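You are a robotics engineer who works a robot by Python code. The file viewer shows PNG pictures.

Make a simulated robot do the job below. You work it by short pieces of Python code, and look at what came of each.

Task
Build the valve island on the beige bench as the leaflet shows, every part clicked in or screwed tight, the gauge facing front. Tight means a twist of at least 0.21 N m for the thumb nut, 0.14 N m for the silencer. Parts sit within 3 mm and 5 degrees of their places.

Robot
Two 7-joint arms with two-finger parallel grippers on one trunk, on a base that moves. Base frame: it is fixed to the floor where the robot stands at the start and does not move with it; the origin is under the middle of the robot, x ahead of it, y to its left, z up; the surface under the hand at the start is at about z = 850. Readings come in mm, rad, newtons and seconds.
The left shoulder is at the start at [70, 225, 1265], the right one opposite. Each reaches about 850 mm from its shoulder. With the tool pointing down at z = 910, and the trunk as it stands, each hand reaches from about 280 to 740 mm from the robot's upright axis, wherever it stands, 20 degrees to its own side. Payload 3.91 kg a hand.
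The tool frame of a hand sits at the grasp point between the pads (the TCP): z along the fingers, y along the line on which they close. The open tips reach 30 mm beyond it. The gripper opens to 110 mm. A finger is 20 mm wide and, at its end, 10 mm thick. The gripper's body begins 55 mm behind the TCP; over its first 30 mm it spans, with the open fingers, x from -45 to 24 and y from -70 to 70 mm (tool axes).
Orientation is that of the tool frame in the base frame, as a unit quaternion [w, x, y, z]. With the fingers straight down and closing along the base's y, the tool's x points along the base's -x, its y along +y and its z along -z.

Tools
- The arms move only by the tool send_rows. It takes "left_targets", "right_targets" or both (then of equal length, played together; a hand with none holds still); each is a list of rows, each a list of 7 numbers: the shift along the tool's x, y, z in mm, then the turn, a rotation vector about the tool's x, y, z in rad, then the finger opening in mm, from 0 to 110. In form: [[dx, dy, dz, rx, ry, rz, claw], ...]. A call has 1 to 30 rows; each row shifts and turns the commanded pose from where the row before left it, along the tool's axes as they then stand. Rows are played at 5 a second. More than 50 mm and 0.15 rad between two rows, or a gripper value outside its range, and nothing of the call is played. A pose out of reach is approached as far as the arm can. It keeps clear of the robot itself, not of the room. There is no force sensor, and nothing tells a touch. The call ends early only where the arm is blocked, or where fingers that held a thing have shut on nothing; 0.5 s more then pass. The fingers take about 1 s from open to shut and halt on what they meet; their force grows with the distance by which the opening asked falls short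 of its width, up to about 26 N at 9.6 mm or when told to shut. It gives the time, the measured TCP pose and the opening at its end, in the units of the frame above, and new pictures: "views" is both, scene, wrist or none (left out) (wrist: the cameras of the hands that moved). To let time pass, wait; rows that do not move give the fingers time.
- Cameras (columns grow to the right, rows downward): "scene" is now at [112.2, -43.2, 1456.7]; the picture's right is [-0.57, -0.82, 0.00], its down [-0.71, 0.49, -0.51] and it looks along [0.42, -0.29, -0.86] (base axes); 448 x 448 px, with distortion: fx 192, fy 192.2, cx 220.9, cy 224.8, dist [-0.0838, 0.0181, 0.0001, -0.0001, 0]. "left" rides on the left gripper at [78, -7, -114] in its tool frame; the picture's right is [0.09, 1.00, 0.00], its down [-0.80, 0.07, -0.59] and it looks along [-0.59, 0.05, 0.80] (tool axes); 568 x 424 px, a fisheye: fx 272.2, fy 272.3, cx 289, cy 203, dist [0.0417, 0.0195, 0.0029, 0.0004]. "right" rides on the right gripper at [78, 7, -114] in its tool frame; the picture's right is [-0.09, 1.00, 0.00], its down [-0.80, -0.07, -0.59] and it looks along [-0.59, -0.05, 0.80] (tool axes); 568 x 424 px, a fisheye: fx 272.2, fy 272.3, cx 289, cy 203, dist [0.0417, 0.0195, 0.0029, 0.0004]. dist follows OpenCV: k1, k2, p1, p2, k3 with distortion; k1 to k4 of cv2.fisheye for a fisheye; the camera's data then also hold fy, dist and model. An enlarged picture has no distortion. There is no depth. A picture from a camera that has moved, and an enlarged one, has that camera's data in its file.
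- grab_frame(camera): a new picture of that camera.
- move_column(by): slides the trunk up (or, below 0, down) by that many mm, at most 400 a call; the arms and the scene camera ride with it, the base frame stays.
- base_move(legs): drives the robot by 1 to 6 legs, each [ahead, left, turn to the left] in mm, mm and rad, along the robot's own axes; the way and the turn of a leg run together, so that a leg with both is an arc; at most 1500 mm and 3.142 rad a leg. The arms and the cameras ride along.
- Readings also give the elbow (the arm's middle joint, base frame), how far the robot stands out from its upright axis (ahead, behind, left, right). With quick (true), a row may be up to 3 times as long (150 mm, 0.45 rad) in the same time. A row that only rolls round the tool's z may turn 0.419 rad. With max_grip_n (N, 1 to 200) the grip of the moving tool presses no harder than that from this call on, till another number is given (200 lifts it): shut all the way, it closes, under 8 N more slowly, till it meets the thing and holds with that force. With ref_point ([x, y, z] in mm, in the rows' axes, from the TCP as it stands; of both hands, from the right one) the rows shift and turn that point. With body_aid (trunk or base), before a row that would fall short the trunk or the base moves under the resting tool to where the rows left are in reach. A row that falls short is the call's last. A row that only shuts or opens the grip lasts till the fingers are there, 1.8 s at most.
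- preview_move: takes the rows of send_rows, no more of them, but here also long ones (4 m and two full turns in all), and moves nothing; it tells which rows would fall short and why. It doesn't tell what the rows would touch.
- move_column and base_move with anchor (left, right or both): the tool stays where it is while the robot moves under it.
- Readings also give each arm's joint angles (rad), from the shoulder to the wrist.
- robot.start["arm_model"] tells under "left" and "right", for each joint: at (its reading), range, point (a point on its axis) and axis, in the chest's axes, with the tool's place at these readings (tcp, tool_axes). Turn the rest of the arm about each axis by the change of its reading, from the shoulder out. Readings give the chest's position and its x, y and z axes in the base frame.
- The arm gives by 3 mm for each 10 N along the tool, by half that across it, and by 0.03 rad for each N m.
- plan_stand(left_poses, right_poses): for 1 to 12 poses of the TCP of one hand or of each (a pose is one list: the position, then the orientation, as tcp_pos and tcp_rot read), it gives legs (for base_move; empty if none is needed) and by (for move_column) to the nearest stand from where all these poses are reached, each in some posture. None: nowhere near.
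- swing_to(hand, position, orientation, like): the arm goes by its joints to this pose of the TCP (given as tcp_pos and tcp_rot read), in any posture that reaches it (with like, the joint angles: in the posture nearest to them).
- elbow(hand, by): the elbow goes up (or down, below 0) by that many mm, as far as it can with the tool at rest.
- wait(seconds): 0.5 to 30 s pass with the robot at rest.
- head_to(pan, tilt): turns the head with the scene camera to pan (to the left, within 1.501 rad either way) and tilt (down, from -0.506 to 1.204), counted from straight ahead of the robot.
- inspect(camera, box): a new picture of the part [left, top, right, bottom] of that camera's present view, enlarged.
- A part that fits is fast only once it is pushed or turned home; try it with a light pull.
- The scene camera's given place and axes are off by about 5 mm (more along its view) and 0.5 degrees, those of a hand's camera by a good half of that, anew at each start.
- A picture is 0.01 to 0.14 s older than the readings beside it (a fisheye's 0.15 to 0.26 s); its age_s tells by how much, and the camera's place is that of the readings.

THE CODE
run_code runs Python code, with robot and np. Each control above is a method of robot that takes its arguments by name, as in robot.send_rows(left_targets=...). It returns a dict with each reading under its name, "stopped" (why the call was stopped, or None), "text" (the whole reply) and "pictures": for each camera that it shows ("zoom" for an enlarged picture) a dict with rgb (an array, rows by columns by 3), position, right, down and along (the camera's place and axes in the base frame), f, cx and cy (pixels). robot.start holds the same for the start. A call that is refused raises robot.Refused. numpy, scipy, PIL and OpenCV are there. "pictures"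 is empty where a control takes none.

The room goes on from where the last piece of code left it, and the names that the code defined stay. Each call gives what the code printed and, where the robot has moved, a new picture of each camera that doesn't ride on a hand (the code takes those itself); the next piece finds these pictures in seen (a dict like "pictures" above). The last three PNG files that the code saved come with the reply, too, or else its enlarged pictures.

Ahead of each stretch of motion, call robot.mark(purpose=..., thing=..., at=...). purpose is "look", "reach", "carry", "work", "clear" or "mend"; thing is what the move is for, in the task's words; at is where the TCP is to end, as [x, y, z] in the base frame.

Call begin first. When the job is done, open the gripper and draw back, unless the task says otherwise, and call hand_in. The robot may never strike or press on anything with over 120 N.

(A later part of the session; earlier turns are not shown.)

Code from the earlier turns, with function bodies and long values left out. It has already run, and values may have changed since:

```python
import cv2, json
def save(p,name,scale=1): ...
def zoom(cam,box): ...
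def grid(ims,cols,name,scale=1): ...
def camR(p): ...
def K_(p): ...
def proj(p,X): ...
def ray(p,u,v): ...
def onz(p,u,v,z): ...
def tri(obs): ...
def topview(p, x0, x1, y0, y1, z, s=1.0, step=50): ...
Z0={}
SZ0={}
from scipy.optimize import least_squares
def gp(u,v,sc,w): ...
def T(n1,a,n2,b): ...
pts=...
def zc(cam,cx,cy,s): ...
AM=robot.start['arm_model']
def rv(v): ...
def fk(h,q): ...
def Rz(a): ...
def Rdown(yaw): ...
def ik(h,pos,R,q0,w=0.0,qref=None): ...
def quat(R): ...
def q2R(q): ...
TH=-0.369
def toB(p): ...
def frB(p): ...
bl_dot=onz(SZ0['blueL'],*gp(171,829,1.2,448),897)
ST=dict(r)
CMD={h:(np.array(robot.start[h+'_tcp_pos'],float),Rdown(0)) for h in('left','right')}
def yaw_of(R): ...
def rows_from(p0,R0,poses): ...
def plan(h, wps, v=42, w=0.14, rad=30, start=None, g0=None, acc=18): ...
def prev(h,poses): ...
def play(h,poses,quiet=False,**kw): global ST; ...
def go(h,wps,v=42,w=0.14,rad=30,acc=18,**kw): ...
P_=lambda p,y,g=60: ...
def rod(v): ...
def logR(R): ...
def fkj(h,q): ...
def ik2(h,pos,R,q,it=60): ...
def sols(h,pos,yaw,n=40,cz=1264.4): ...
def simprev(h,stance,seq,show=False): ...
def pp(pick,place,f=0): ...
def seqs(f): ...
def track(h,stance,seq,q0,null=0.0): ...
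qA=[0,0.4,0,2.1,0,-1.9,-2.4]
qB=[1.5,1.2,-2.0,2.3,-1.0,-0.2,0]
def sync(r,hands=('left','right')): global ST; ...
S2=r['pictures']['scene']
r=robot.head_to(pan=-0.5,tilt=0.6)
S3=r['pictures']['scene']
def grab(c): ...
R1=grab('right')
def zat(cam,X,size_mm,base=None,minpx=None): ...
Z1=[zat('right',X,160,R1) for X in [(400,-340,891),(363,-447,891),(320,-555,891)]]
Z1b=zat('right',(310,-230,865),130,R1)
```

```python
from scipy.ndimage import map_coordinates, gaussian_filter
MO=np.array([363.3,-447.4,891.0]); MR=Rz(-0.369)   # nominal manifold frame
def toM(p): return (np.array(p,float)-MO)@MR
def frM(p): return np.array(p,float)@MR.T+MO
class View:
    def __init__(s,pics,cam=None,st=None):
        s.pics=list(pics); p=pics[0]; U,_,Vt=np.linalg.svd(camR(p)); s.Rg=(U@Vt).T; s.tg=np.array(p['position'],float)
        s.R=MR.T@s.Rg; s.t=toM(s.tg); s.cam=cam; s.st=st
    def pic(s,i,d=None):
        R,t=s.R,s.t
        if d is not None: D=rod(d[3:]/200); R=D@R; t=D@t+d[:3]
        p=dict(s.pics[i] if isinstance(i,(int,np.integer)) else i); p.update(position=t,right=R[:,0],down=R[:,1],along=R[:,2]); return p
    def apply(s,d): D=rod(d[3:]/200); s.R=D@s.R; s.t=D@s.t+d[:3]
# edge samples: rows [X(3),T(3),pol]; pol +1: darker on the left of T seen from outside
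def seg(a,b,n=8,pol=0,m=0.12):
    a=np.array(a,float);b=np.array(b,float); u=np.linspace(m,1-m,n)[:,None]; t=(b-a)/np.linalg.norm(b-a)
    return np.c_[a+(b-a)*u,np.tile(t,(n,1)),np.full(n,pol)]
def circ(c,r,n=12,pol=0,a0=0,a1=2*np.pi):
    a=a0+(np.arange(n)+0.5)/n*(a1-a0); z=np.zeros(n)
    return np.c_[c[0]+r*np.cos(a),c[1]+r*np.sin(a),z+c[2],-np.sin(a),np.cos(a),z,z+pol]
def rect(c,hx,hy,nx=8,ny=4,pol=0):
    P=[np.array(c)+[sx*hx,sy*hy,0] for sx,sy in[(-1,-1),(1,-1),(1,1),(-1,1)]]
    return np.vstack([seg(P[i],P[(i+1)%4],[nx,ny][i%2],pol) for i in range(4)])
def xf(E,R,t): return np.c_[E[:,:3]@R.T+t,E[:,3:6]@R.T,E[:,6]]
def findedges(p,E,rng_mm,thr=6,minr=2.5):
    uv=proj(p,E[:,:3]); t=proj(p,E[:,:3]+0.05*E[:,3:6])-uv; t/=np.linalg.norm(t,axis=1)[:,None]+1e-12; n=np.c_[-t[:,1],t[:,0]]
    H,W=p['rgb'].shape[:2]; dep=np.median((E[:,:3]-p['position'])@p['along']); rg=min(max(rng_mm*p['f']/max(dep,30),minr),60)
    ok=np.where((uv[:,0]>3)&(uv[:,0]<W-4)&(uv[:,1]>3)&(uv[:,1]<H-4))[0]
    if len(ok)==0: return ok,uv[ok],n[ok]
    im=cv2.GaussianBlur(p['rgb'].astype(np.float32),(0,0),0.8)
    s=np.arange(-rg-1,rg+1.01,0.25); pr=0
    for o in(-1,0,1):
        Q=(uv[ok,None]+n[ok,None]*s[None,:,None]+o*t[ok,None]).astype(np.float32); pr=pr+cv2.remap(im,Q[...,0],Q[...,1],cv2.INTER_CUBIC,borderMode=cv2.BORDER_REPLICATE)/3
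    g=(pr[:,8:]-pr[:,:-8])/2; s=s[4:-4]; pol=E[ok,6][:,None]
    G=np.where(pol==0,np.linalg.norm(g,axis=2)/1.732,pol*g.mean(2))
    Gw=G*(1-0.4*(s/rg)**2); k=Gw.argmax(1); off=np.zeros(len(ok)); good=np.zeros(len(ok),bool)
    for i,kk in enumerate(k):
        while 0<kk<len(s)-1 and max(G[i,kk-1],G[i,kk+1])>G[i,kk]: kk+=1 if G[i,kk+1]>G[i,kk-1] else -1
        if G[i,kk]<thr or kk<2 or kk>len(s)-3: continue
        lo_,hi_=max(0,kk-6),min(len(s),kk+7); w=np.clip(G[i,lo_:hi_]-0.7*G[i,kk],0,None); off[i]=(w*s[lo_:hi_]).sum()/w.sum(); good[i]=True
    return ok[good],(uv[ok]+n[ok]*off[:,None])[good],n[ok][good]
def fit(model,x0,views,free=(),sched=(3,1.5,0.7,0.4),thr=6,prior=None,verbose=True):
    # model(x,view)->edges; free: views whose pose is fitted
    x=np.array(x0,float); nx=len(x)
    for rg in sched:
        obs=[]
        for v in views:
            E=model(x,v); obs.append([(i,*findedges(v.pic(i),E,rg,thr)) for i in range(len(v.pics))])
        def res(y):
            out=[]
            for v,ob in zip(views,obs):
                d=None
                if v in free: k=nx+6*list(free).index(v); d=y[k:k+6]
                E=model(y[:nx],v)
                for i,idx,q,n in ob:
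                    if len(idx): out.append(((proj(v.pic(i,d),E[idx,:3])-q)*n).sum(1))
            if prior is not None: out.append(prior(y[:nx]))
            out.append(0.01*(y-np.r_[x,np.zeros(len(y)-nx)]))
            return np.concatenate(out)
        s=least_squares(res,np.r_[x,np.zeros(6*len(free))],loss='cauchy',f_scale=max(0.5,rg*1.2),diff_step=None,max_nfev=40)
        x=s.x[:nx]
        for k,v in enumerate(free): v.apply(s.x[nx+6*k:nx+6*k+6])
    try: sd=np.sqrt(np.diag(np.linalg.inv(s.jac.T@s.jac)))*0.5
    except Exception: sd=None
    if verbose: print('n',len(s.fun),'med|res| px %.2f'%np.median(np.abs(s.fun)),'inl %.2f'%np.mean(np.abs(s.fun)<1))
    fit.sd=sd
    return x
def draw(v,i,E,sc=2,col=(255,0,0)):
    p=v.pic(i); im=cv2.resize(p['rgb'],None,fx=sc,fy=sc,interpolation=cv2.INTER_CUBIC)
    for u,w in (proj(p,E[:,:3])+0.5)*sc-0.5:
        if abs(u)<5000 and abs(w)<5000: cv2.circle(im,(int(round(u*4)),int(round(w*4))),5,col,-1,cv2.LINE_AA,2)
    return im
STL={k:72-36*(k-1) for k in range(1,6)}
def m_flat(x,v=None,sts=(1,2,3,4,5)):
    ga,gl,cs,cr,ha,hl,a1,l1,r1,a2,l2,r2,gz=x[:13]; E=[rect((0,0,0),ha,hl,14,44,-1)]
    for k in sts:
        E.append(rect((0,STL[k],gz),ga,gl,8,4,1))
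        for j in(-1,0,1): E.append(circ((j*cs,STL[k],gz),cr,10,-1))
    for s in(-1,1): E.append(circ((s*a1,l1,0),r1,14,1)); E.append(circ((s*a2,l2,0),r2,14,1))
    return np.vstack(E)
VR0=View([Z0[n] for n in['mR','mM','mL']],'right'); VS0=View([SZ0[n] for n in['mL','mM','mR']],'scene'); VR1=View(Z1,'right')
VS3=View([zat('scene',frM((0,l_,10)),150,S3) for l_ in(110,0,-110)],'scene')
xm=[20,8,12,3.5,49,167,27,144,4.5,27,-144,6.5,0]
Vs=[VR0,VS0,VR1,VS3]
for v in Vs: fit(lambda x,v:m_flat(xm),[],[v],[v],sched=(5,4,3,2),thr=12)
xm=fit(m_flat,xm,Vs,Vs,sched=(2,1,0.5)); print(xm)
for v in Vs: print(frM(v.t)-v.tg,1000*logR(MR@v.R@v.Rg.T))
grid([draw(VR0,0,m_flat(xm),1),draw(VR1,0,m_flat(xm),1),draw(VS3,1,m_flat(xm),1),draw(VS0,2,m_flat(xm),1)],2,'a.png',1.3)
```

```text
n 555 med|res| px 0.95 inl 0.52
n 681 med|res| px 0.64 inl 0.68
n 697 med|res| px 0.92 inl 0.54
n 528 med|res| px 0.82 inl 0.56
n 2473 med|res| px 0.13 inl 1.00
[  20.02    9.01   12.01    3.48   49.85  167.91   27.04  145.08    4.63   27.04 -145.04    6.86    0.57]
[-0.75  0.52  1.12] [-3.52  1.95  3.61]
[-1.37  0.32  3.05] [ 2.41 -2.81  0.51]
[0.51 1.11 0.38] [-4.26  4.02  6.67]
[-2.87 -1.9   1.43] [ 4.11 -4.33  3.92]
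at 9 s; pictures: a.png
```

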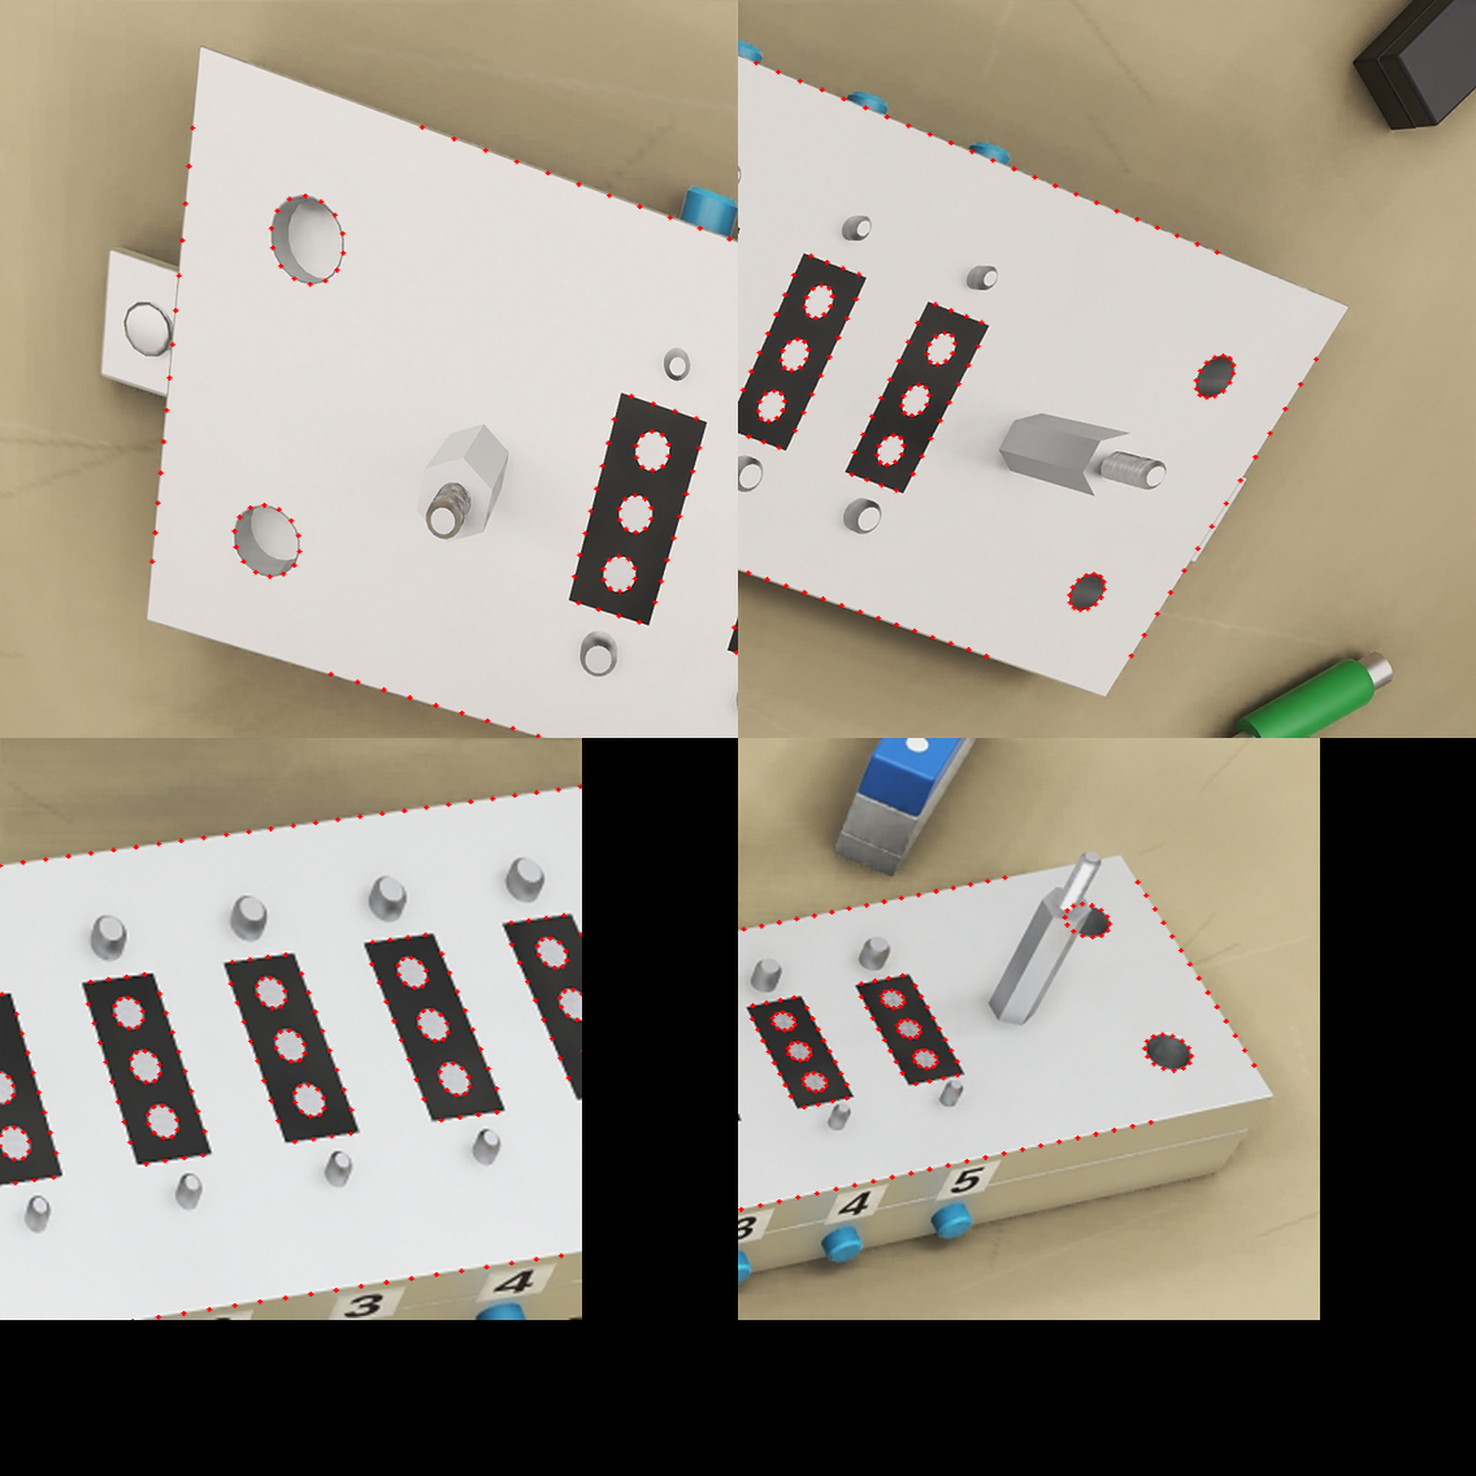

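```python
xm=np.array([20,9,12,3.48,49.87,167.9,27,145,4.63,27,-145,6.86,0.5])
def m_up(x,v=None,sts=(1,2,3,4,5)):
    pa,pb,pz,rf,rb,sl,sz,sr=x; E=[]
    for k in sts: E+= [circ((-pa,STL[k],pz),rf,8,-1),circ((pb,STL[k],pz),rb,10,-1)]
    for s in(-1,1): E.append(circ((0,s*sl,sz),sr,10,-1))
    return np.vstack(E)
print(tri([(VR0.pic(2),*gp(413,1252,1.3,568)),(VS0.pic(0),*gp(332,89,1.2,448)),(VR1.pic(0),321,366)]),tri([(VR0.pic(0),*gp(443,520,1.3,568)),(VS0.pic(2),*gp(1401,111,1.2,448)),(VR1.pic(2),328,716-568)]))
xu=fit(m_up,[28,28,8,1.6,2.7,106,66.5,2],Vs,sched=(1.2,0.7,0.4),thr=4); print(xu)
def sub(v,pics):
    w=View(pics,v.cam,v.st); w.R=v.R.copy(); w.t=v.t.copy(); return w
def boxE(c,hx,hy,z0,z1,cam,n=(14,5,5),top_all=False,skip=()):
    # silhouette edges of a box in its own frame, as seen from cam (own frame)
    vis={'x-':cam[0]<c[0]-hx,'x+':cam[0]>c[0]+hx,'y-':cam[1]<c[1]-hy,'y+':cam[1]>c[1]+hy}
    P=[(c[0]+sx*hx,c[1]+sy*hy) for sx,sy in[(-1,-1),(1,-1),(1,1),(-1,1)]]; F=['y-','x+','y+','x-']; E=[]
    for i in range(4):
        a,b=P[i],P[(i+1)%4]
        if F[i] not in skip:
            if vis[F[i]]: E.append(seg((*a,z0),(*b,z0),n[i%2]))
            if not vis[F[i]] or top_all: E.append(seg((*a,z1),(*b,z1),n[i%2]))
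        if vis[F[i]]!=vis[F[(i+1)%4]] and F[i] not in skip and F[(i+1)%4] not in skip: E.append(seg((*b,z0),(*b,z1),n[2]))
    return np.vstack(E)
PV={}
loc=dict(black=(310,-230,865),green=(475,-478,880),orange=(580,-556,880),blueR=(432,-630,880),blueL=(664,-220,880),nut1=(540,-643,860),bar1=(560,-315,860),bar2=(695,-394,860))
for k,X in loc.items():
    s=60 if k=='nut1' else 140
    PV[k]=[sub(VR1,[zat('right',X,s,R1)]),sub(VS3,[zat('scene',X,s,S3)])]
for k in['black','green','orange','blueR']: PV[k].append(sub(VR0,[Z0[k]]))
for k in['blueL','green','orange','blueR']: PV[k].append(sub(VS0,[SZ0[k]]))
PV['nut1']+=[sub(VR0,[Z0['orange']]),sub(VS0,[SZ0['blueR']])]
grid([v.pics[0] for k in['black','blueL','bar1','bar2'] for v in PV[k][:2]],4,'a.png',0.9)
vb=PV['black']
for (u0,v0),(u1,v1) in [((1214,985),(966,634)),((1244,1055),(994,698)),((935,1324),(736,950)),((902,1270),(706,894)),((1196,1057),(953,700)),((859,1264),(671,901))]:
    print(tri([(vb[2].pic(0),*gp(u0,v0,1.3,568)),(sub(VR1,[Z1b]).pic(0),u1-568,v1-568)]))
```

```text
(array([ -0.06, 106.14,  67.49]), [0.23522420807130168, 0.10273298152789997, 0.2891789495672758]) (array([   0.03, -105.88,   66.67]), [0.03274186395336024, 0.14774330658904955, 0.1803251700229448])
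n 562 med|res| px 0.20 inl 0.96
[ 28.01  28.02   8.22   1.45   2.75 106.    67.6    1.93]
(array([-168.06,  184.54,  -20.84]), [0.22345328765125771, 0.22345328765122738])
(array([-160.74,  205.23,  -22.95]), [0.21913222474982458, 0.21913222474984492])
(array([-91.68, 177.34, -24.9 ]), [0.04492956756775889, 0.044929567567817755])
(array([-98.35, 152.43, -15.77]), [0.021796501302104955, 0.021796501302133942])
(array([-156.86,  193.65,  -22.43]), [0.1556131962664714, 0.15561319626645018])
(array([-99.55, 156.86, -40.89]), [0.14133370964320094, 0.141333709643241])
at 9 s; pictures: none, as the robot has not moved
```

```python
NP=[0]
def show(ims,cols=2,scale=1):
    NP[0]+=1; grid(ims,cols,'p%03d.png'%NP[0],scale)
def own(x,v): 
    R=Rz(x[2]/100); t=np.array([x[0],x[1],0]); return R,t,(v.t-t)@R
def m_valve(x,v,dims,green=False):
    R,t,c=own(x,v); hx,hy,z0,z1,da,dr=dims
    E=[boxE((0,0),hx,hy,z0,z1,c,skip=('x+','x-') if green else ('x+',)),circ((-da,0,z1+0.3),dr,14,-1),seg((hx,-hy,z1),(hx,hy,z1),5)]
    if green: E.append(seg((-hx,-hy,z1),(-hx,hy,z1),5))
    return xf(np.vstack(E),R,t)
PP={}
def init(dot,yawb): d=toM(dot); return [d[0]+26*np.cos(yawb),d[1]+26*np.sin(yawb),100*yawb]
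for k,dot,y in[('green',pts['dG'][0],1.39),('orange',pts['dO'][0],0.27),('blueR',pts['dB'][0],-0.78),('blueL',bl_dot,-0.93)]:
    x=np.r_[init(dot,y),38,11,-39,6,26,3]
    x[:3]=fit(lambda x_,v:m_valve(x_,v,x[3:],k=='green'),x[:3],PV[k],sched=(5,4,3,2),thr=10,verbose=False)
    x=fit(lambda x,v:m_valve(x,v,x[3:],k=='green'),x,PV[k],sched=(3,2,1,0.6)); PP[k]=x; print(k,x)
def m_black(x,v):
    R,t,c=own(x,v); return xf(boxE((0,0),x[3],x[4],x[5],x[6],c),R,t)
PP['black']=fit(m_black,[-130,181,277,38,11,-40,-22],PV['black'],sched=(4,3,2,1,0.6),thr=15); print(PP['black'],fit.sd)
show([draw(v,0,m_valve(PP[k],v,PP[k][3:],k=='green'),1) for k in['green','blueL'] for v in PV[k][:3]]+[draw(v,0,m_black(PP['black'],v),1) for v in PV['black']],3,0.9)
```

```text
n 176 med|res| px 0.29 inl 0.90
green [115.79   7.77 142.58  37.77  10.32 -42.36   5.91  25.89   3.53]
n 200 med|res| px 0.47 inl 0.74
orange [231.56 -27.56  25.9   37.69  10.91 -40.72   5.6   25.57   3.51]
n 207 med|res| px 0.37 inl 0.84
blueR [ 123.71 -139.18  -80.91   37.63   10.89  -31.28    5.89   25.85    3.54]
n 108 med|res| px 0.36 inl 0.84
blueL [194.97 332.59 -91.09  37.75  11.22 -40.84   4.91  26.43   3.51]
n 131 med|res| px 0.09 inl 0.92
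[-129.84  180.03  273.87   37.62   11.01  -38.92  -21.88] [0.03 0.03 0.09 0.04 0.02 0.1  0.08]
at 9 s; pictures: p001.png
```

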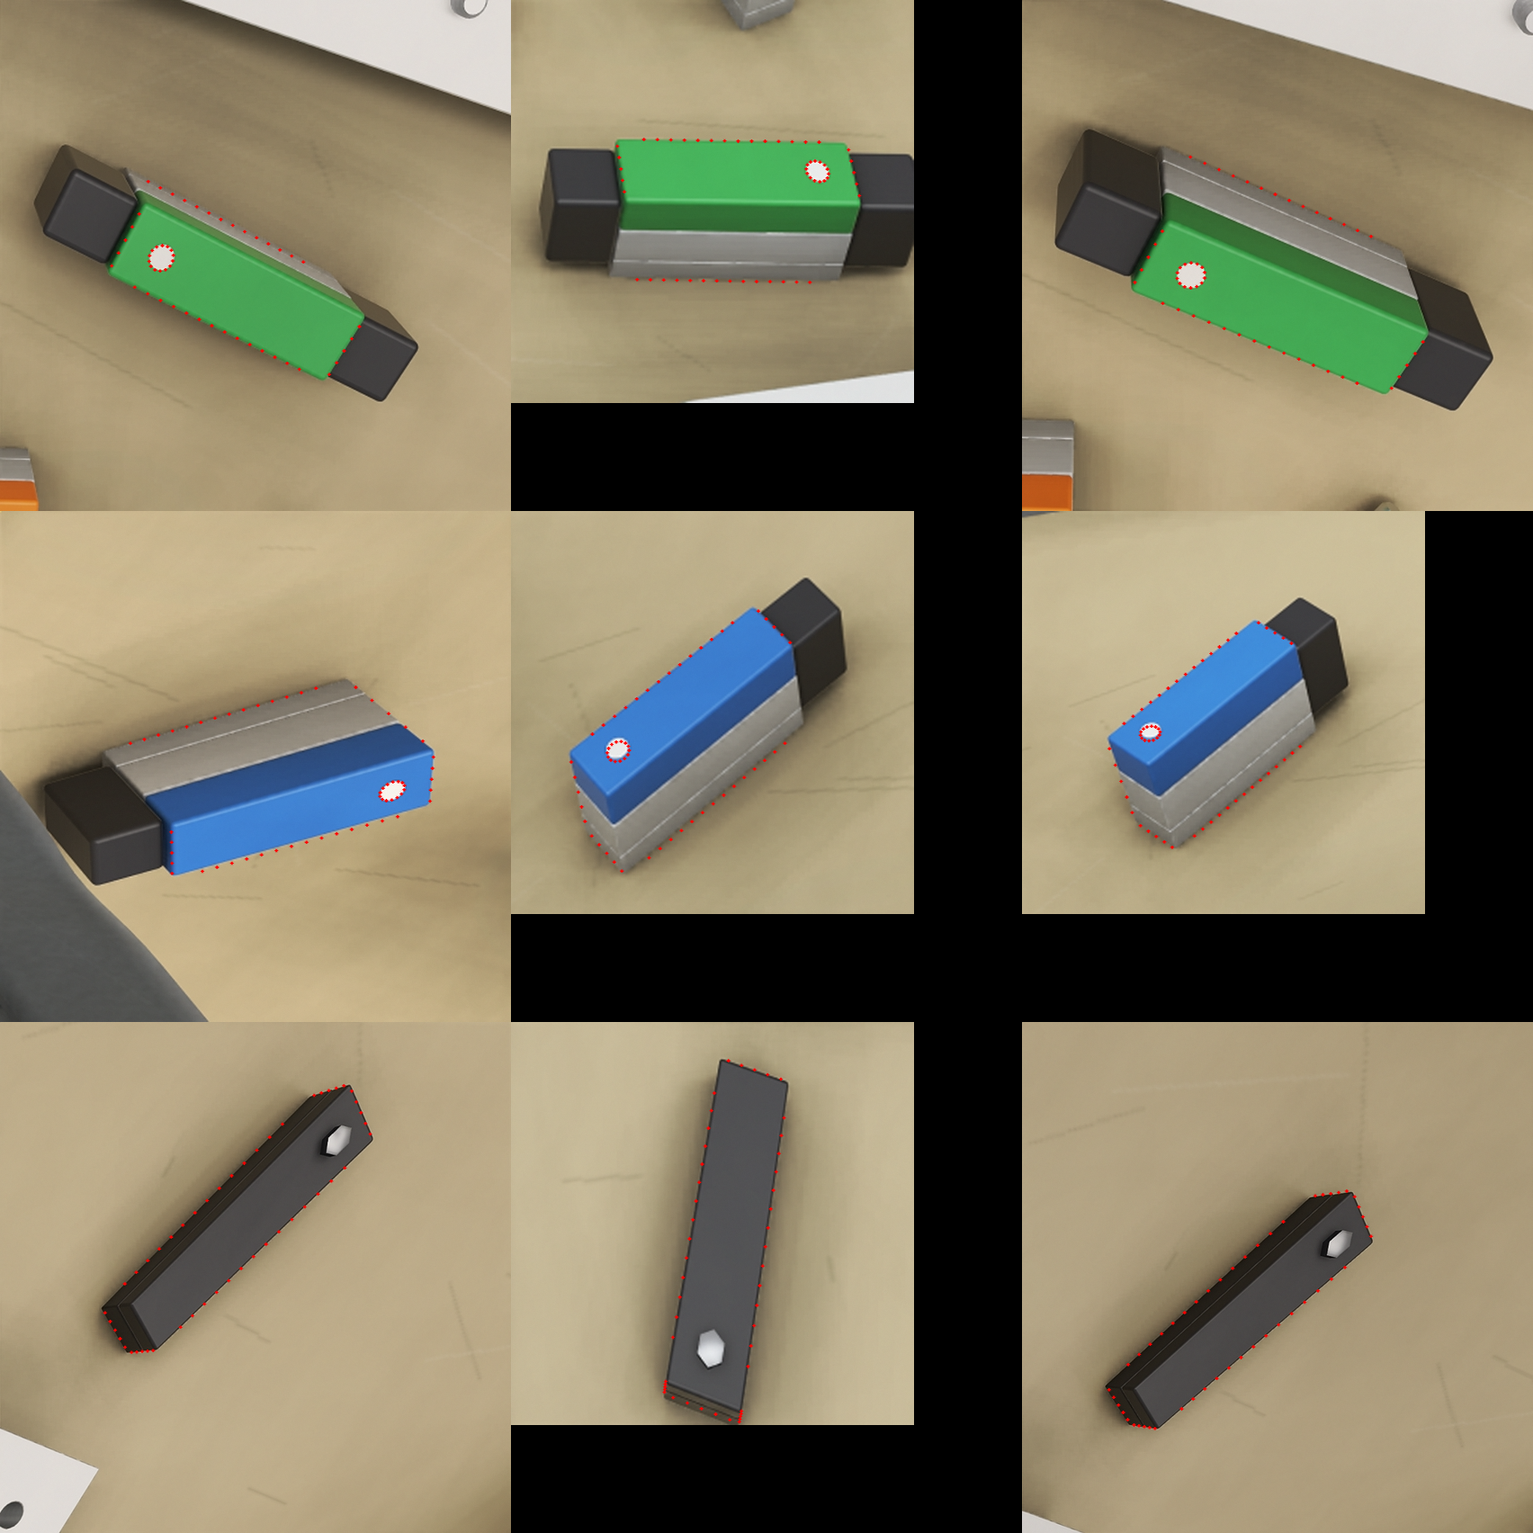

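```python
def tool(h,st=None):
    st=st or ST; return np.array(st[h+'_tcp_pos'],float),q2R(st[h+'_tcp_rot'])
p,R=tool('right'); VR1.st=dict(ST); VR0.st=robot.start
FT=[zat('right',p+R@[0,s*60,12],60,R1) for s in(-1,1)]; FS=[zat('scene',p+R@[0,s*60,12],70,S3) for s in(-1,1)]
pl,Rl=tool('left'); FL=[zat('scene',pl+Rl@[0,s*60,0],90,S3) for s in(-1,1)]
def fingerE(gap,z0=-10):
    E=[]
    for s in(-1,1):
        E+=[rect((0,s*(gap/2+5),30),10,5,5,3)]+[seg((x,s*gap/2,z0),(x,s*gap/2,30),6) for x in(-10,10)]
    return np.vstack(E)
Ef=xf(fingerE(110),MR.T@R,toM(p)); El=xf(fingerE(110),MR.T@Rl,toM(pl))
show([draw(sub(VR1,FT),i,Ef,1) for i in(0,1)]+[draw(sub(VS3,FS),i,Ef,1) for i in(0,1)]+[draw(sub(VS3,FL),i,El,1) for i in(0,1)],2,1.0)
```

```text
at 9 s; pictures: p002.png
```

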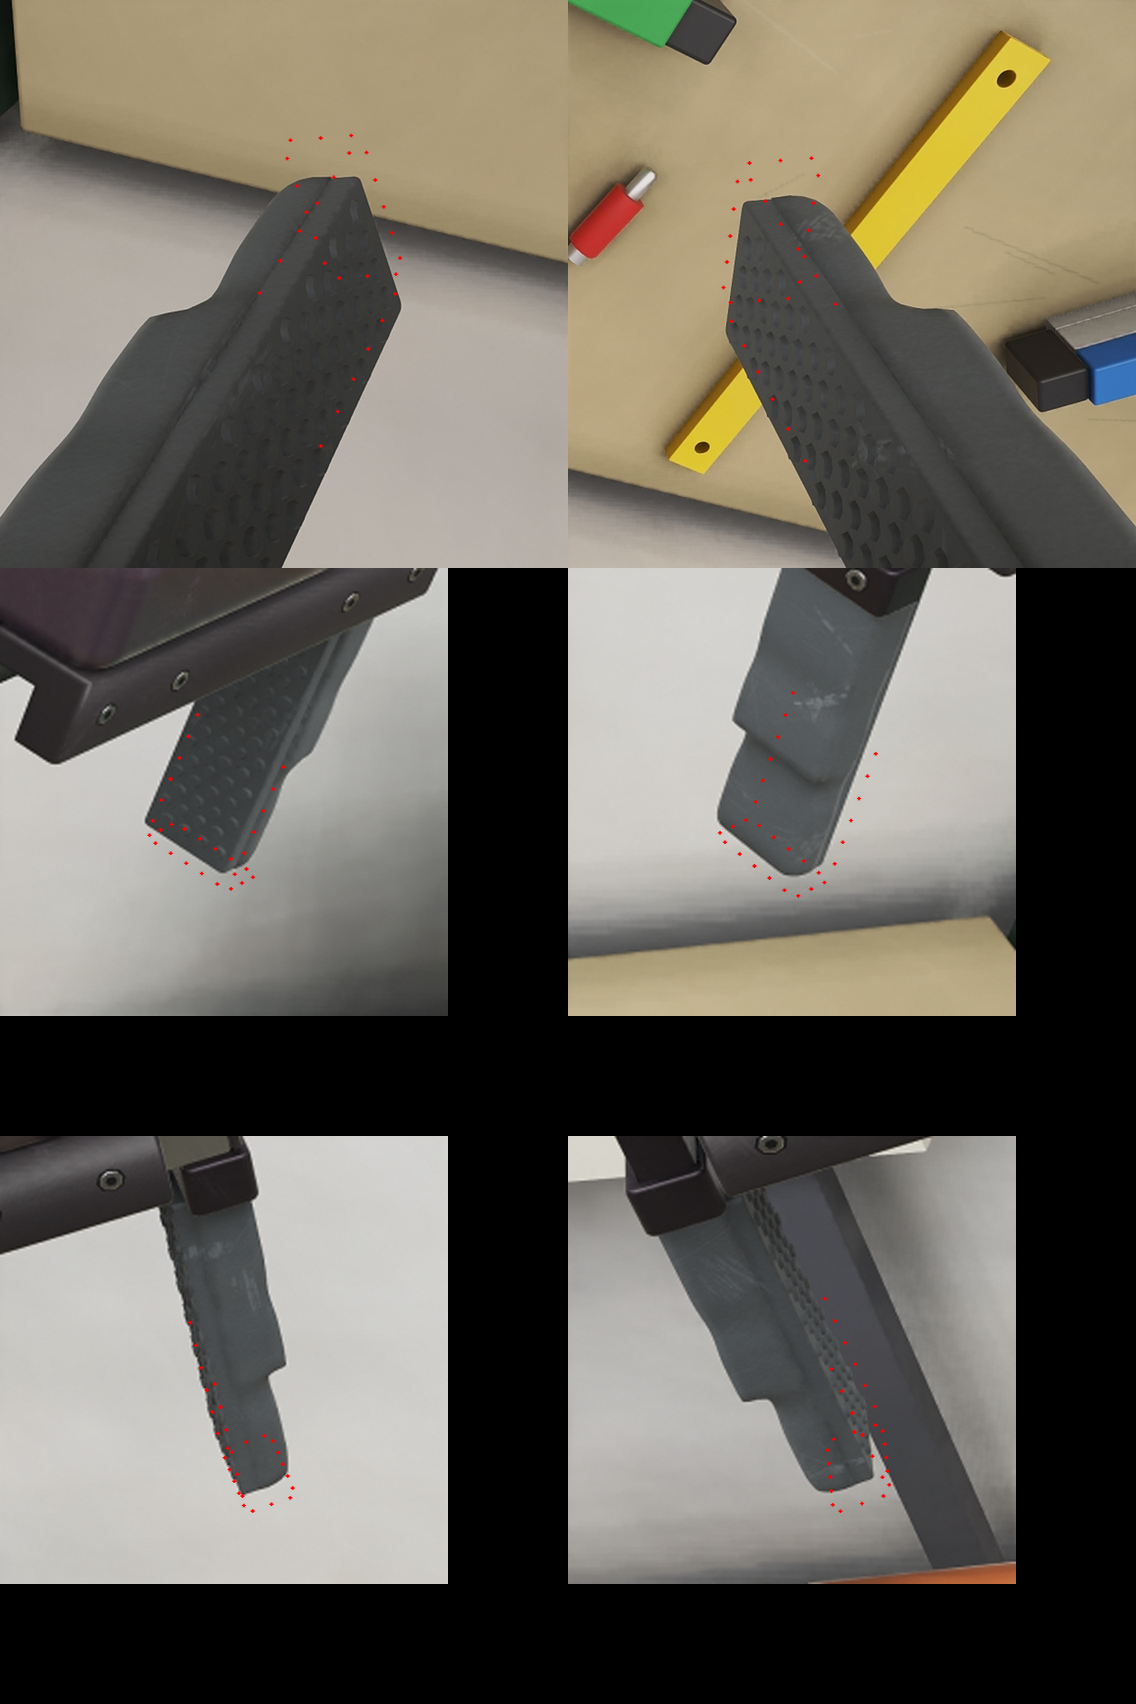

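```python
a1,a2=sub(VR1,FT),sub(VS3,FS)
for i,h_,s_ in[(0,(359.5,177),(225,873-568)),(0,(401.5,307),(145,823-568)),(1,(743-568,202),(823-568,862-568))]:
    X,e=tri([(a1.pic(i),*h_),(a2.pic(i),*s_)]); print((frM(X)-p)@R,e)
def chestT(st=None):
    st=st or ST; return np.array(st['chest position']),np.array(st['chest axes']).T
def ikb(h,pos,R,q0):
    c,C=chestT(); return ik2(h,C.T@(np.array(pos)-c),C.T@R,q0)
def fkb(h,q):
    c,C=chestT(); p,R,J,P=fkj(h,q); return C@p+c,C@R,P@C.T+c
bk=frM([*PP['black'][:2],0]); yb=PP['black'][2]/100+TH; print(bk,yb)
q1,e,P=ikb('right',[bk[0],bk[1],985],Rdown(yb),[-0.4,0.25,0,2.2,0.2,-1.8,-2.3]); print(q1,e)
q0=np.array(ST['right_joint angles'])
for u in np.linspace(0,1,11):
    pp_,RR,P=fkb('right',q0+(q1-q0)*u); print(round(u,1),pp_,RR[:,2],'elbow',P[3])
```

```text
[  7.41 -54.86  25.94] [0.9657973588579578, 0.9657973588579738]
[-11.93 -55.02  26.46] [0.8717433304610855, 0.8717433304610726]
[ 7.05 54.88 26.72] [0.7116515242092328, 0.711651524209215]
[ 307.13 -232.65  891.  ] 2.369662033718372
[-0.61  0.23 -0.28  2.33  0.16 -1.68 -2.17] 0.020606759031614193
0.0 [ 407.27 -578.22 1254.58] [-0. -0. -1.] elbow [ 127.2  -514.73 1601.79]
0.1 [ 432.26 -550.73 1171.6 ] [ 0.09  0.04 -1.  ] elbow [ 139.83 -549.82 1549.87]
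0.2 [ 452.26 -505.76 1101.87] [ 0.21  0.1  -0.97] elbow [ 145.1  -573.71 1491.28]
0.3 [ 466.27 -451.99 1050.12] [ 0.34  0.15 -0.93] elbow [ 142.15 -585.38 1429.22]
0.4 [ 473.74 -399.05 1016.83] [ 0.46  0.17 -0.87] elbow [ 130.83 -584.34 1367.14]
0.5 [ 473.66 -354.66  998.36] [ 0.55  0.14 -0.82] elbow [ 111.8  -570.63 1308.4 ]
0.6 [ 464.08 -322.27  988.86] [ 0.59  0.07 -0.8 ] elbow [  86.43 -544.84 1256.15]
0.7 [ 442.61 -300.18  983.01] [ 0.56 -0.03 -0.83] elbow [  56.71 -508.06 1213.04]
0.8 [ 407.84 -282.54  978.57] [ 0.44 -0.1  -0.89] elbow [  25.13 -461.85 1181.06]
0.9 [ 361.03 -261.93  977.47] [ 0.24 -0.1  -0.97] elbow [  -5.57 -408.18 1161.48]
1.0 [ 307.13 -232.67  985.  ] [ 0.  0. -1.] elbow [ -32.57 -349.34 1154.66]
at 9 s; pictures: none, as the robot has not moved
```

```python
MO=np.array([362.3,-447.4,890.0]); bk=frM([*PP['black'][:2],0])
q1,e,P=ikb('right',[bk[0],bk[1],1050],Rdown(yb),[-0.4,0.25,0,2.2,0.2,-1.8,-2.3]); print(q1,e)
print(np.array([fkb('right',q0+(q1-q0)*u)[0] for u in np.linspace(0,1,9)]))
robot.mark(purpose='reach',thing='black blanking plate',at=[float(bk[0]),float(bk[1]),884])
r=robot.swing_to(hand='right',position=[float(bk[0]),float(bk[1]),1050],orientation=quat(Rdown(yb)),like=[float(a) for a in q1]); print(r['text']); ST=r
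CMD['right']=(np.array([bk[0],bk[1],1050.]),Rdown(yb))
R2=grab('right'); show([R2],1,1.5)
```

```text
[-0.56  0.24 -0.29  2.49  0.14 -1.88 -2.13] 0.02030471705945102
[[ 407.27 -578.22 1254.58]
 [ 436.68 -538.25 1152.29]
 [ 459.15 -471.89 1076.67]
 [ 472.32 -399.15 1034.56]
 [ 474.09 -339.21 1020.87]
 [ 460.6  -301.13 1022.53]
 [ 427.34 -280.05 1027.68]
 [ 373.48 -261.69 1034.  ]
 [ 306.14 -232.67 1050.  ]]
time_s: 13.9
left_tcp_pos: [578.3, -89.5, 1291.1]
left_tcp_rot: [-0.001, 0.0, 1.0, 0.001]
left_finger_gap: 109.8
left_joint angles: [2.117, -0.038, -1.937, 1.15, -1.464, 0.651, 2.691]
left_elbow: [378.0, 135.3, 1556.2]
right_tcp_pos: [306.7, -234.9, 1049.4]
right_tcp_rot: [0.0, 0.926, -0.377, 0.001]
right_finger_gap: 110.1
right_joint angles: [-0.574, 0.243, -0.288, 2.499, 0.122, -1.881, -2.115]
right_elbow: [-24.2, -351.2, 1150.5]
trunk travel left (down, up): [-900.0, 40.0]
robot x, y, heading: [50.6, -61.5, 0.001]
stands out: [579.0, 265.0, 284.0, 358.0]
chest position: [55.1, -63.8, 1404.9]
chest axes: [[1.0, 0.0004, -0.0029], [-0.0004, 1.0, 0.001], [0.0029, -0.001, 1.0]]
head pan, tilt: [-0.499, 0.6]
at 14 s; pictures: scene, p003.png
```

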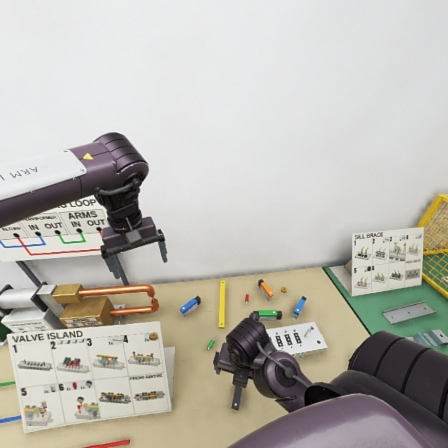

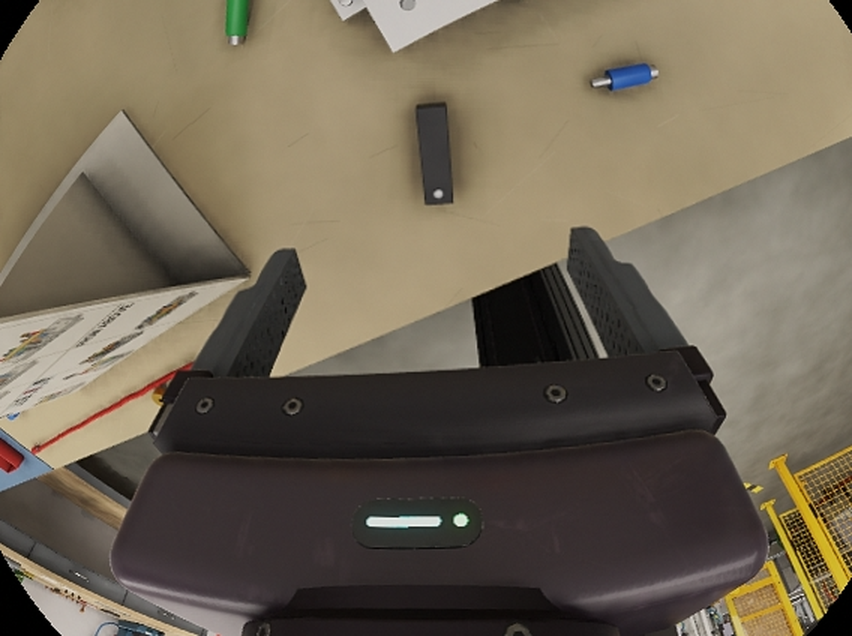

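```python
def mkview(cam,spots,base=None):
    base=base or grab(cam); v=View([zat(cam,frM(X),s,base) for X,s in spots],cam,dict(ST)); v.base=base
    if cam in HE:
        d=HE[cam]; v.t=toM(v.tg+v.Rg@d[:3]); v.R=MR.T@v.Rg@rod(d[3:]/1000)
    return v
HE={}
VR2=mkview('right',[((-20,135,0),130),((-130,180,-25),110)],R2)
VR2.pics.append(zoom('right',[200,0,460,40]))
def m2(x,v): return np.vstack([m_flat(xm),m_black(PP['black'],v),m_up(xu)])
fit(m2,[],[VR2],[VR2],sched=(6,4,3,2,1,0.5),thr=8)
print(frM(VR2.t)-VR2.tg,1000*logR(MR@VR2.R@VR2.Rg.T))
show([draw(VR2,i,m2(0,VR2),1) for i in range(3)],3,1)
# nominal mount
def mount(h):
    s=1 if h=='right' else -1; t=np.array([78,7*s,-114.]); 
    Rs=[];ts=[]
    for v in ALLV[h]:
        p,R=tool(h,v.st); Rs.append(R.T@v.Rg); ts.append(R.T@(v.tg-p))
    return np.array(ts),np.array(Rs)
ALLV={'right':[VR0,VR1,VR2]}
ts,Rs=mount('right'); print(ts); print(np.array2string(Rs,precision=4))
```

```text
n 344 med|res| px 0.17 inl 0.94
[ 4.23 -4.24  0.39] [2.5  0.2  4.93]
[[  77.13    7.83 -113.43]
 [  77.33    6.23 -114.63]
 [  76.45    4.87 -113.96]]
[[[-0.0867 -0.7998 -0.5939]
  [ 0.9962 -0.0689 -0.0526]
  [ 0.0012 -0.5962  0.8028]]

 [[-0.0887 -0.8016 -0.5913]
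  [ 0.9961 -0.0714 -0.0527]
  [ 0.     -0.5936  0.8047]]

 [[-0.0864 -0.8011 -0.5923]
  [ 0.9963 -0.0693 -0.0516]
  [ 0.0003 -0.5945  0.8041]]]
at 14 s; pictures: p004.png
```

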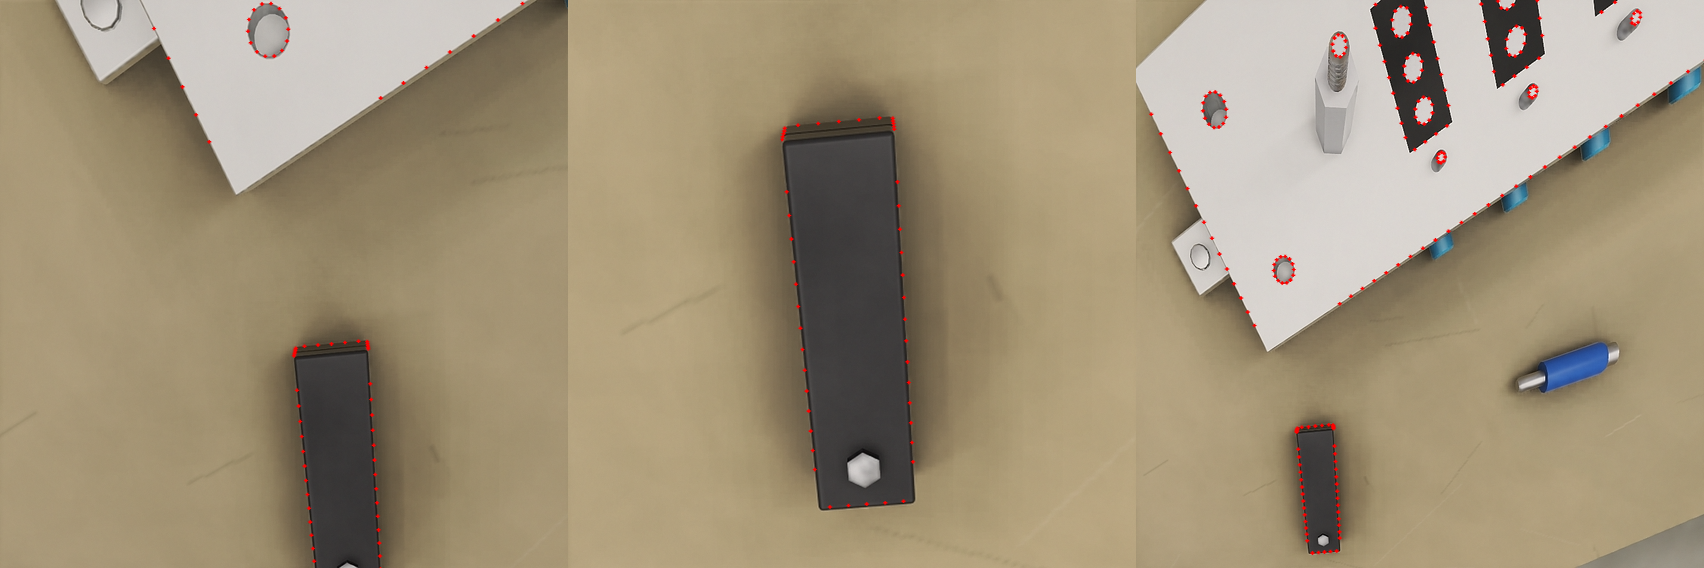

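```python
print(robot.grab_frame(camera='right').keys())
U,_,Vt=np.linalg.svd(Rs.mean(0)); MN={'right':(U@Vt,np.array([78,7,-114.]))}
FC={'right':[(FT[0],359.5,177,(10,-55,30)),(FT[0],401.5,307,(-10,-55,30)),(FT[1],743-568,202,(10,55,30)),(FT[1],725.5-568,330,(-10,55,30))]}
def handeye(h,views):
    Rn,tn=MN[h]
    def res(y):
        Rm=Rn@rod(y[3:6]/1000); tm=tn+y[:3]; out=[]
        for p,u,w,X in FC[h]:
            q=dict(p); q.update(position=tm,right=Rm[:,0],down=Rm[:,1],along=Rm[:,2]); X=np.array(X,float)*[y[10],1,1]; out+=list((proj(q,X)[0]-[u,w])/1.5)
        Rw=Rz(y[9]/1000)@MR
        for v in views:
            Rt=v.R@Rm.T; pt=v.t-Rt@tm; pw=Rw@pt+MO+y[6:9]
            Rc=v.Rg@Rn.T
            for p,R in (tool(h,v.st),(v.tg-Rc@tn,Rc)):
                out+=list((pw-p)/(1.2*getattr(v,'wt',1)))+list(1000*logR(Rw@Rt@R.T)/2.5)
        return np.r_[out,y[3:6]/5,y[9]/10]
    s=least_squares(res,np.r_[np.zeros(10),1]); y=s.x; print('he',y,'corner res',s.fun[:8]*1.5)
    return (Rn@rod(y[3:6]/1000),tn+y[:3]),y
MT={}
MT['right'],y=handeye('right',ALLV['right'])
def toolM(v):
    Rm,tm=MT[v.cam]; Rt=v.R@Rm.T; return v.t-Rt@tm,Rt
for v in ALLV['right']:
    p,R=toolM(v); print(frM(p),v.st['right_tcp_pos'],1000*logR(MR@R@q2R(v.st['right_tcp_rot']).T))
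print(CMD['right'][0],1000*logR(MR@R@CMD['right'][1].T))
```

```text
dict_keys(['stopped', 'text', 'taken', 'pictures'])
he [ 2.53  0.58  2.96  0.97 -1.02 -3.51 -1.93  0.04 -2.92 -2.42  0.94] corner res [ 0.06  0.41  0.52 -1.18 -0.39  0.01 -0.23  1.53]
[ 363.19 -518.95 1115.6 ] [361.4, -519.7, 1113.0] [-1.55 -1.01  1.98]
[ 414.57 -581.41 1254.04] [412.3, -581.3, 1251.4] [-0.86  4.21  2.98]
[ 309.36 -234.43 1052.93] [306.7, -234.9, 1049.4] [0.94 2.96 3.59]
[ 306.13 -232.65 1050.  ] [0.19 1.11 2.25]
at 14 s; pictures: none, as the robot has not moved
```

```python
MO=MO+y[6:9]; MR=Rz(y[9]/1000)@MR; TH=float(np.arctan2(MR[1,0],MR[0,0]))
def setHE(h):
    Rn,tn=MN[h]; Rm,tm=MT[h]; HE[h]=np.r_[Rn.T@(tm-tn),1000*logR(Rn.T@Rm)]
setHE('right')
OFF={h:[np.zeros(3),np.zeros(3)] for h in CMD}   # measured minus commanded (M frame)
def W(h,p,yaw,g=None,turns=0,R=None):
    R=Rdown(yaw) if R is None else R
    return (frM(np.array(p,float)-OFF[h][0]),MR@rod(-OFF[h][1])@R,g,turns)
def report(v,upd=False):
    h=v.cam; p,R=toolM(v); d=p-toM(CMD[h][0]); a=logR(R@(MR.T@CMD[h][1]).T)
    print('tool M',p,'yaw %.4f'%yaw_of(R),'tilt mrad',1000*logR(R@Rdown(yaw_of(R)).T)[:2],'| vs cmd',d,1000*a,'| vs reading',p-toM(v.st[h+'_tcp_pos']))
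    if upd: OFF[h]=[d,a]
    return p,R
def mark(purpose,thing,pM): robot.mark(purpose=purpose,thing=thing,at=[float(a) for a in frM(pM)])
x=PP['black']; pk=np.array([x[0],x[1],-6.0]); yk=x[2]/100
pl_=plan('right',[W('right',pk+[0,0,40],yk,44),W('right',pk,yk,44)]); print(prev('right',pl_))
mark('reach','black blanking plate',pk)
play('right',pl_)
R3=grab('right'); V3=mkview('right',[((x[0],x[1],-28),90)],R3)
show([R3,draw(V3,0,m_black(PP['black'],V3),1)],2,1.3)
```

```text
every row is in reach
t 15.9 n 6 pos [ 305.3 -232.5  880. ] err [ 0.57 -0.03 -1.08] rot err mrad [0.75 1.85 3.69] gap 44.7 q [-0.609, 0.166, -0.257, 2.037, 0.091, -1.408, -2.154] chest z 1404.9
at 16 s; pictures: scene, p005.png
```

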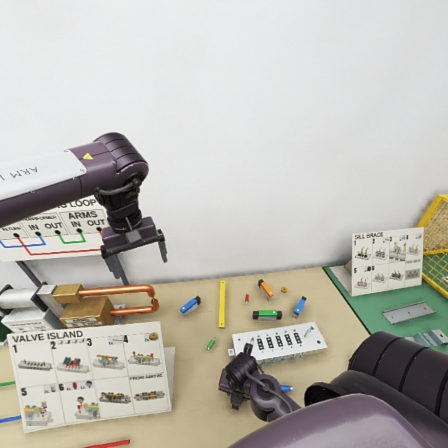

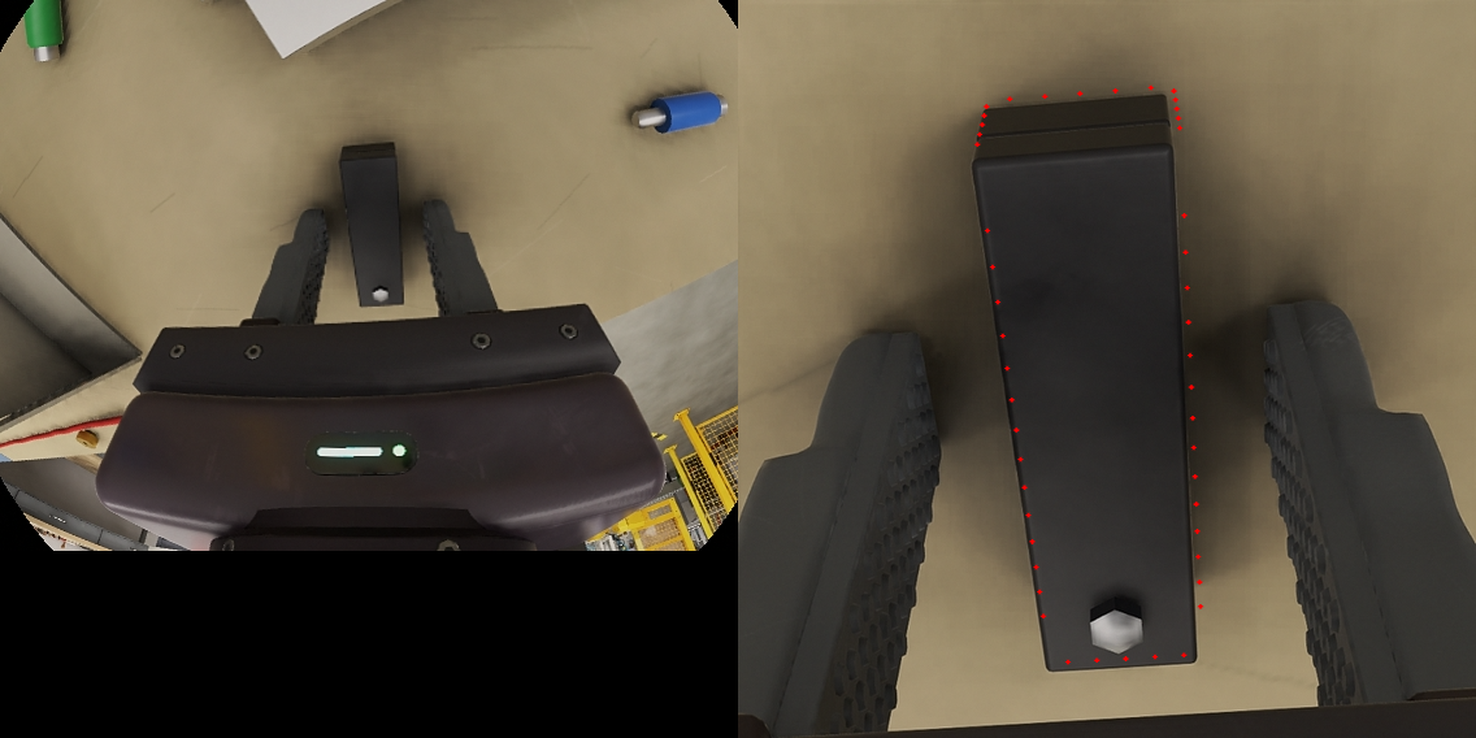

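```python
V3.pics.append(zoom('right',[150,0,380,60]))
fit(m2,[],[V3],[V3],sched=(3,2,1,0.5),thr=8); report(V3)
def grip(h,g,**kw): return play(h,[(CMD[h][0],CMD[h][1],g)],**kw)
grip('right',0)
mark('carry','black blanking plate',(0,0,34))
pl_=plan('right',[W('right',pk+[0,0,70],yk),W('right',(-90,100,125),yk*0.55),W('right',(0,0,110),0),W('right',(0,0,50),0)],rad=40); t=prev('right',pl_); print(t)
if 'every' in t: play('right',pl_)
V4=mkview('right',[((0,0,25),90),((0,54,0),90),((0,-54,0),90),((0,120,0),110),((0,-120,0),110)])
sc=grab('scene')
show([V4.base,V4.pics[0],V4.pics[1],zat('scene',frM((0,0,20)),200,sc)],2,1.2)
```

```text
n 86 med|res| px 0.41 inl 0.71
tool M [-128.38  179.98   -5.17] yaw 2.7412 tilt mrad [-9.61  9.65] | vs cmd [ 1.46 -0.05  0.83] [-9.6   9.66  2.56] | vs reading [ 0.92 -0.24  1.91]
t 17.1 n 1 pos [ 305.1 -232.6  881.9] err [ 0.37 -0.13  0.82] rot err mrad [-0.75 -1.85  3.69] gap 21.4 q [-0.614, 0.175, -0.26, 2.042, 0.093, -1.403, -2.15] chest z 1404.9
every row is in reach
t 24.4 n 24 pos [ 359.6 -447.2  938.4] err [-0.77  0.16  1.32] rot err mrad [ 1.23 -4.3  -2.59] gap 21.4 q [0.503, 1.442, -1.169, 1.936, -0.967, -0.333, 2.304] chest z 1404.0
at 24 s; pictures: scene, p006.png
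```

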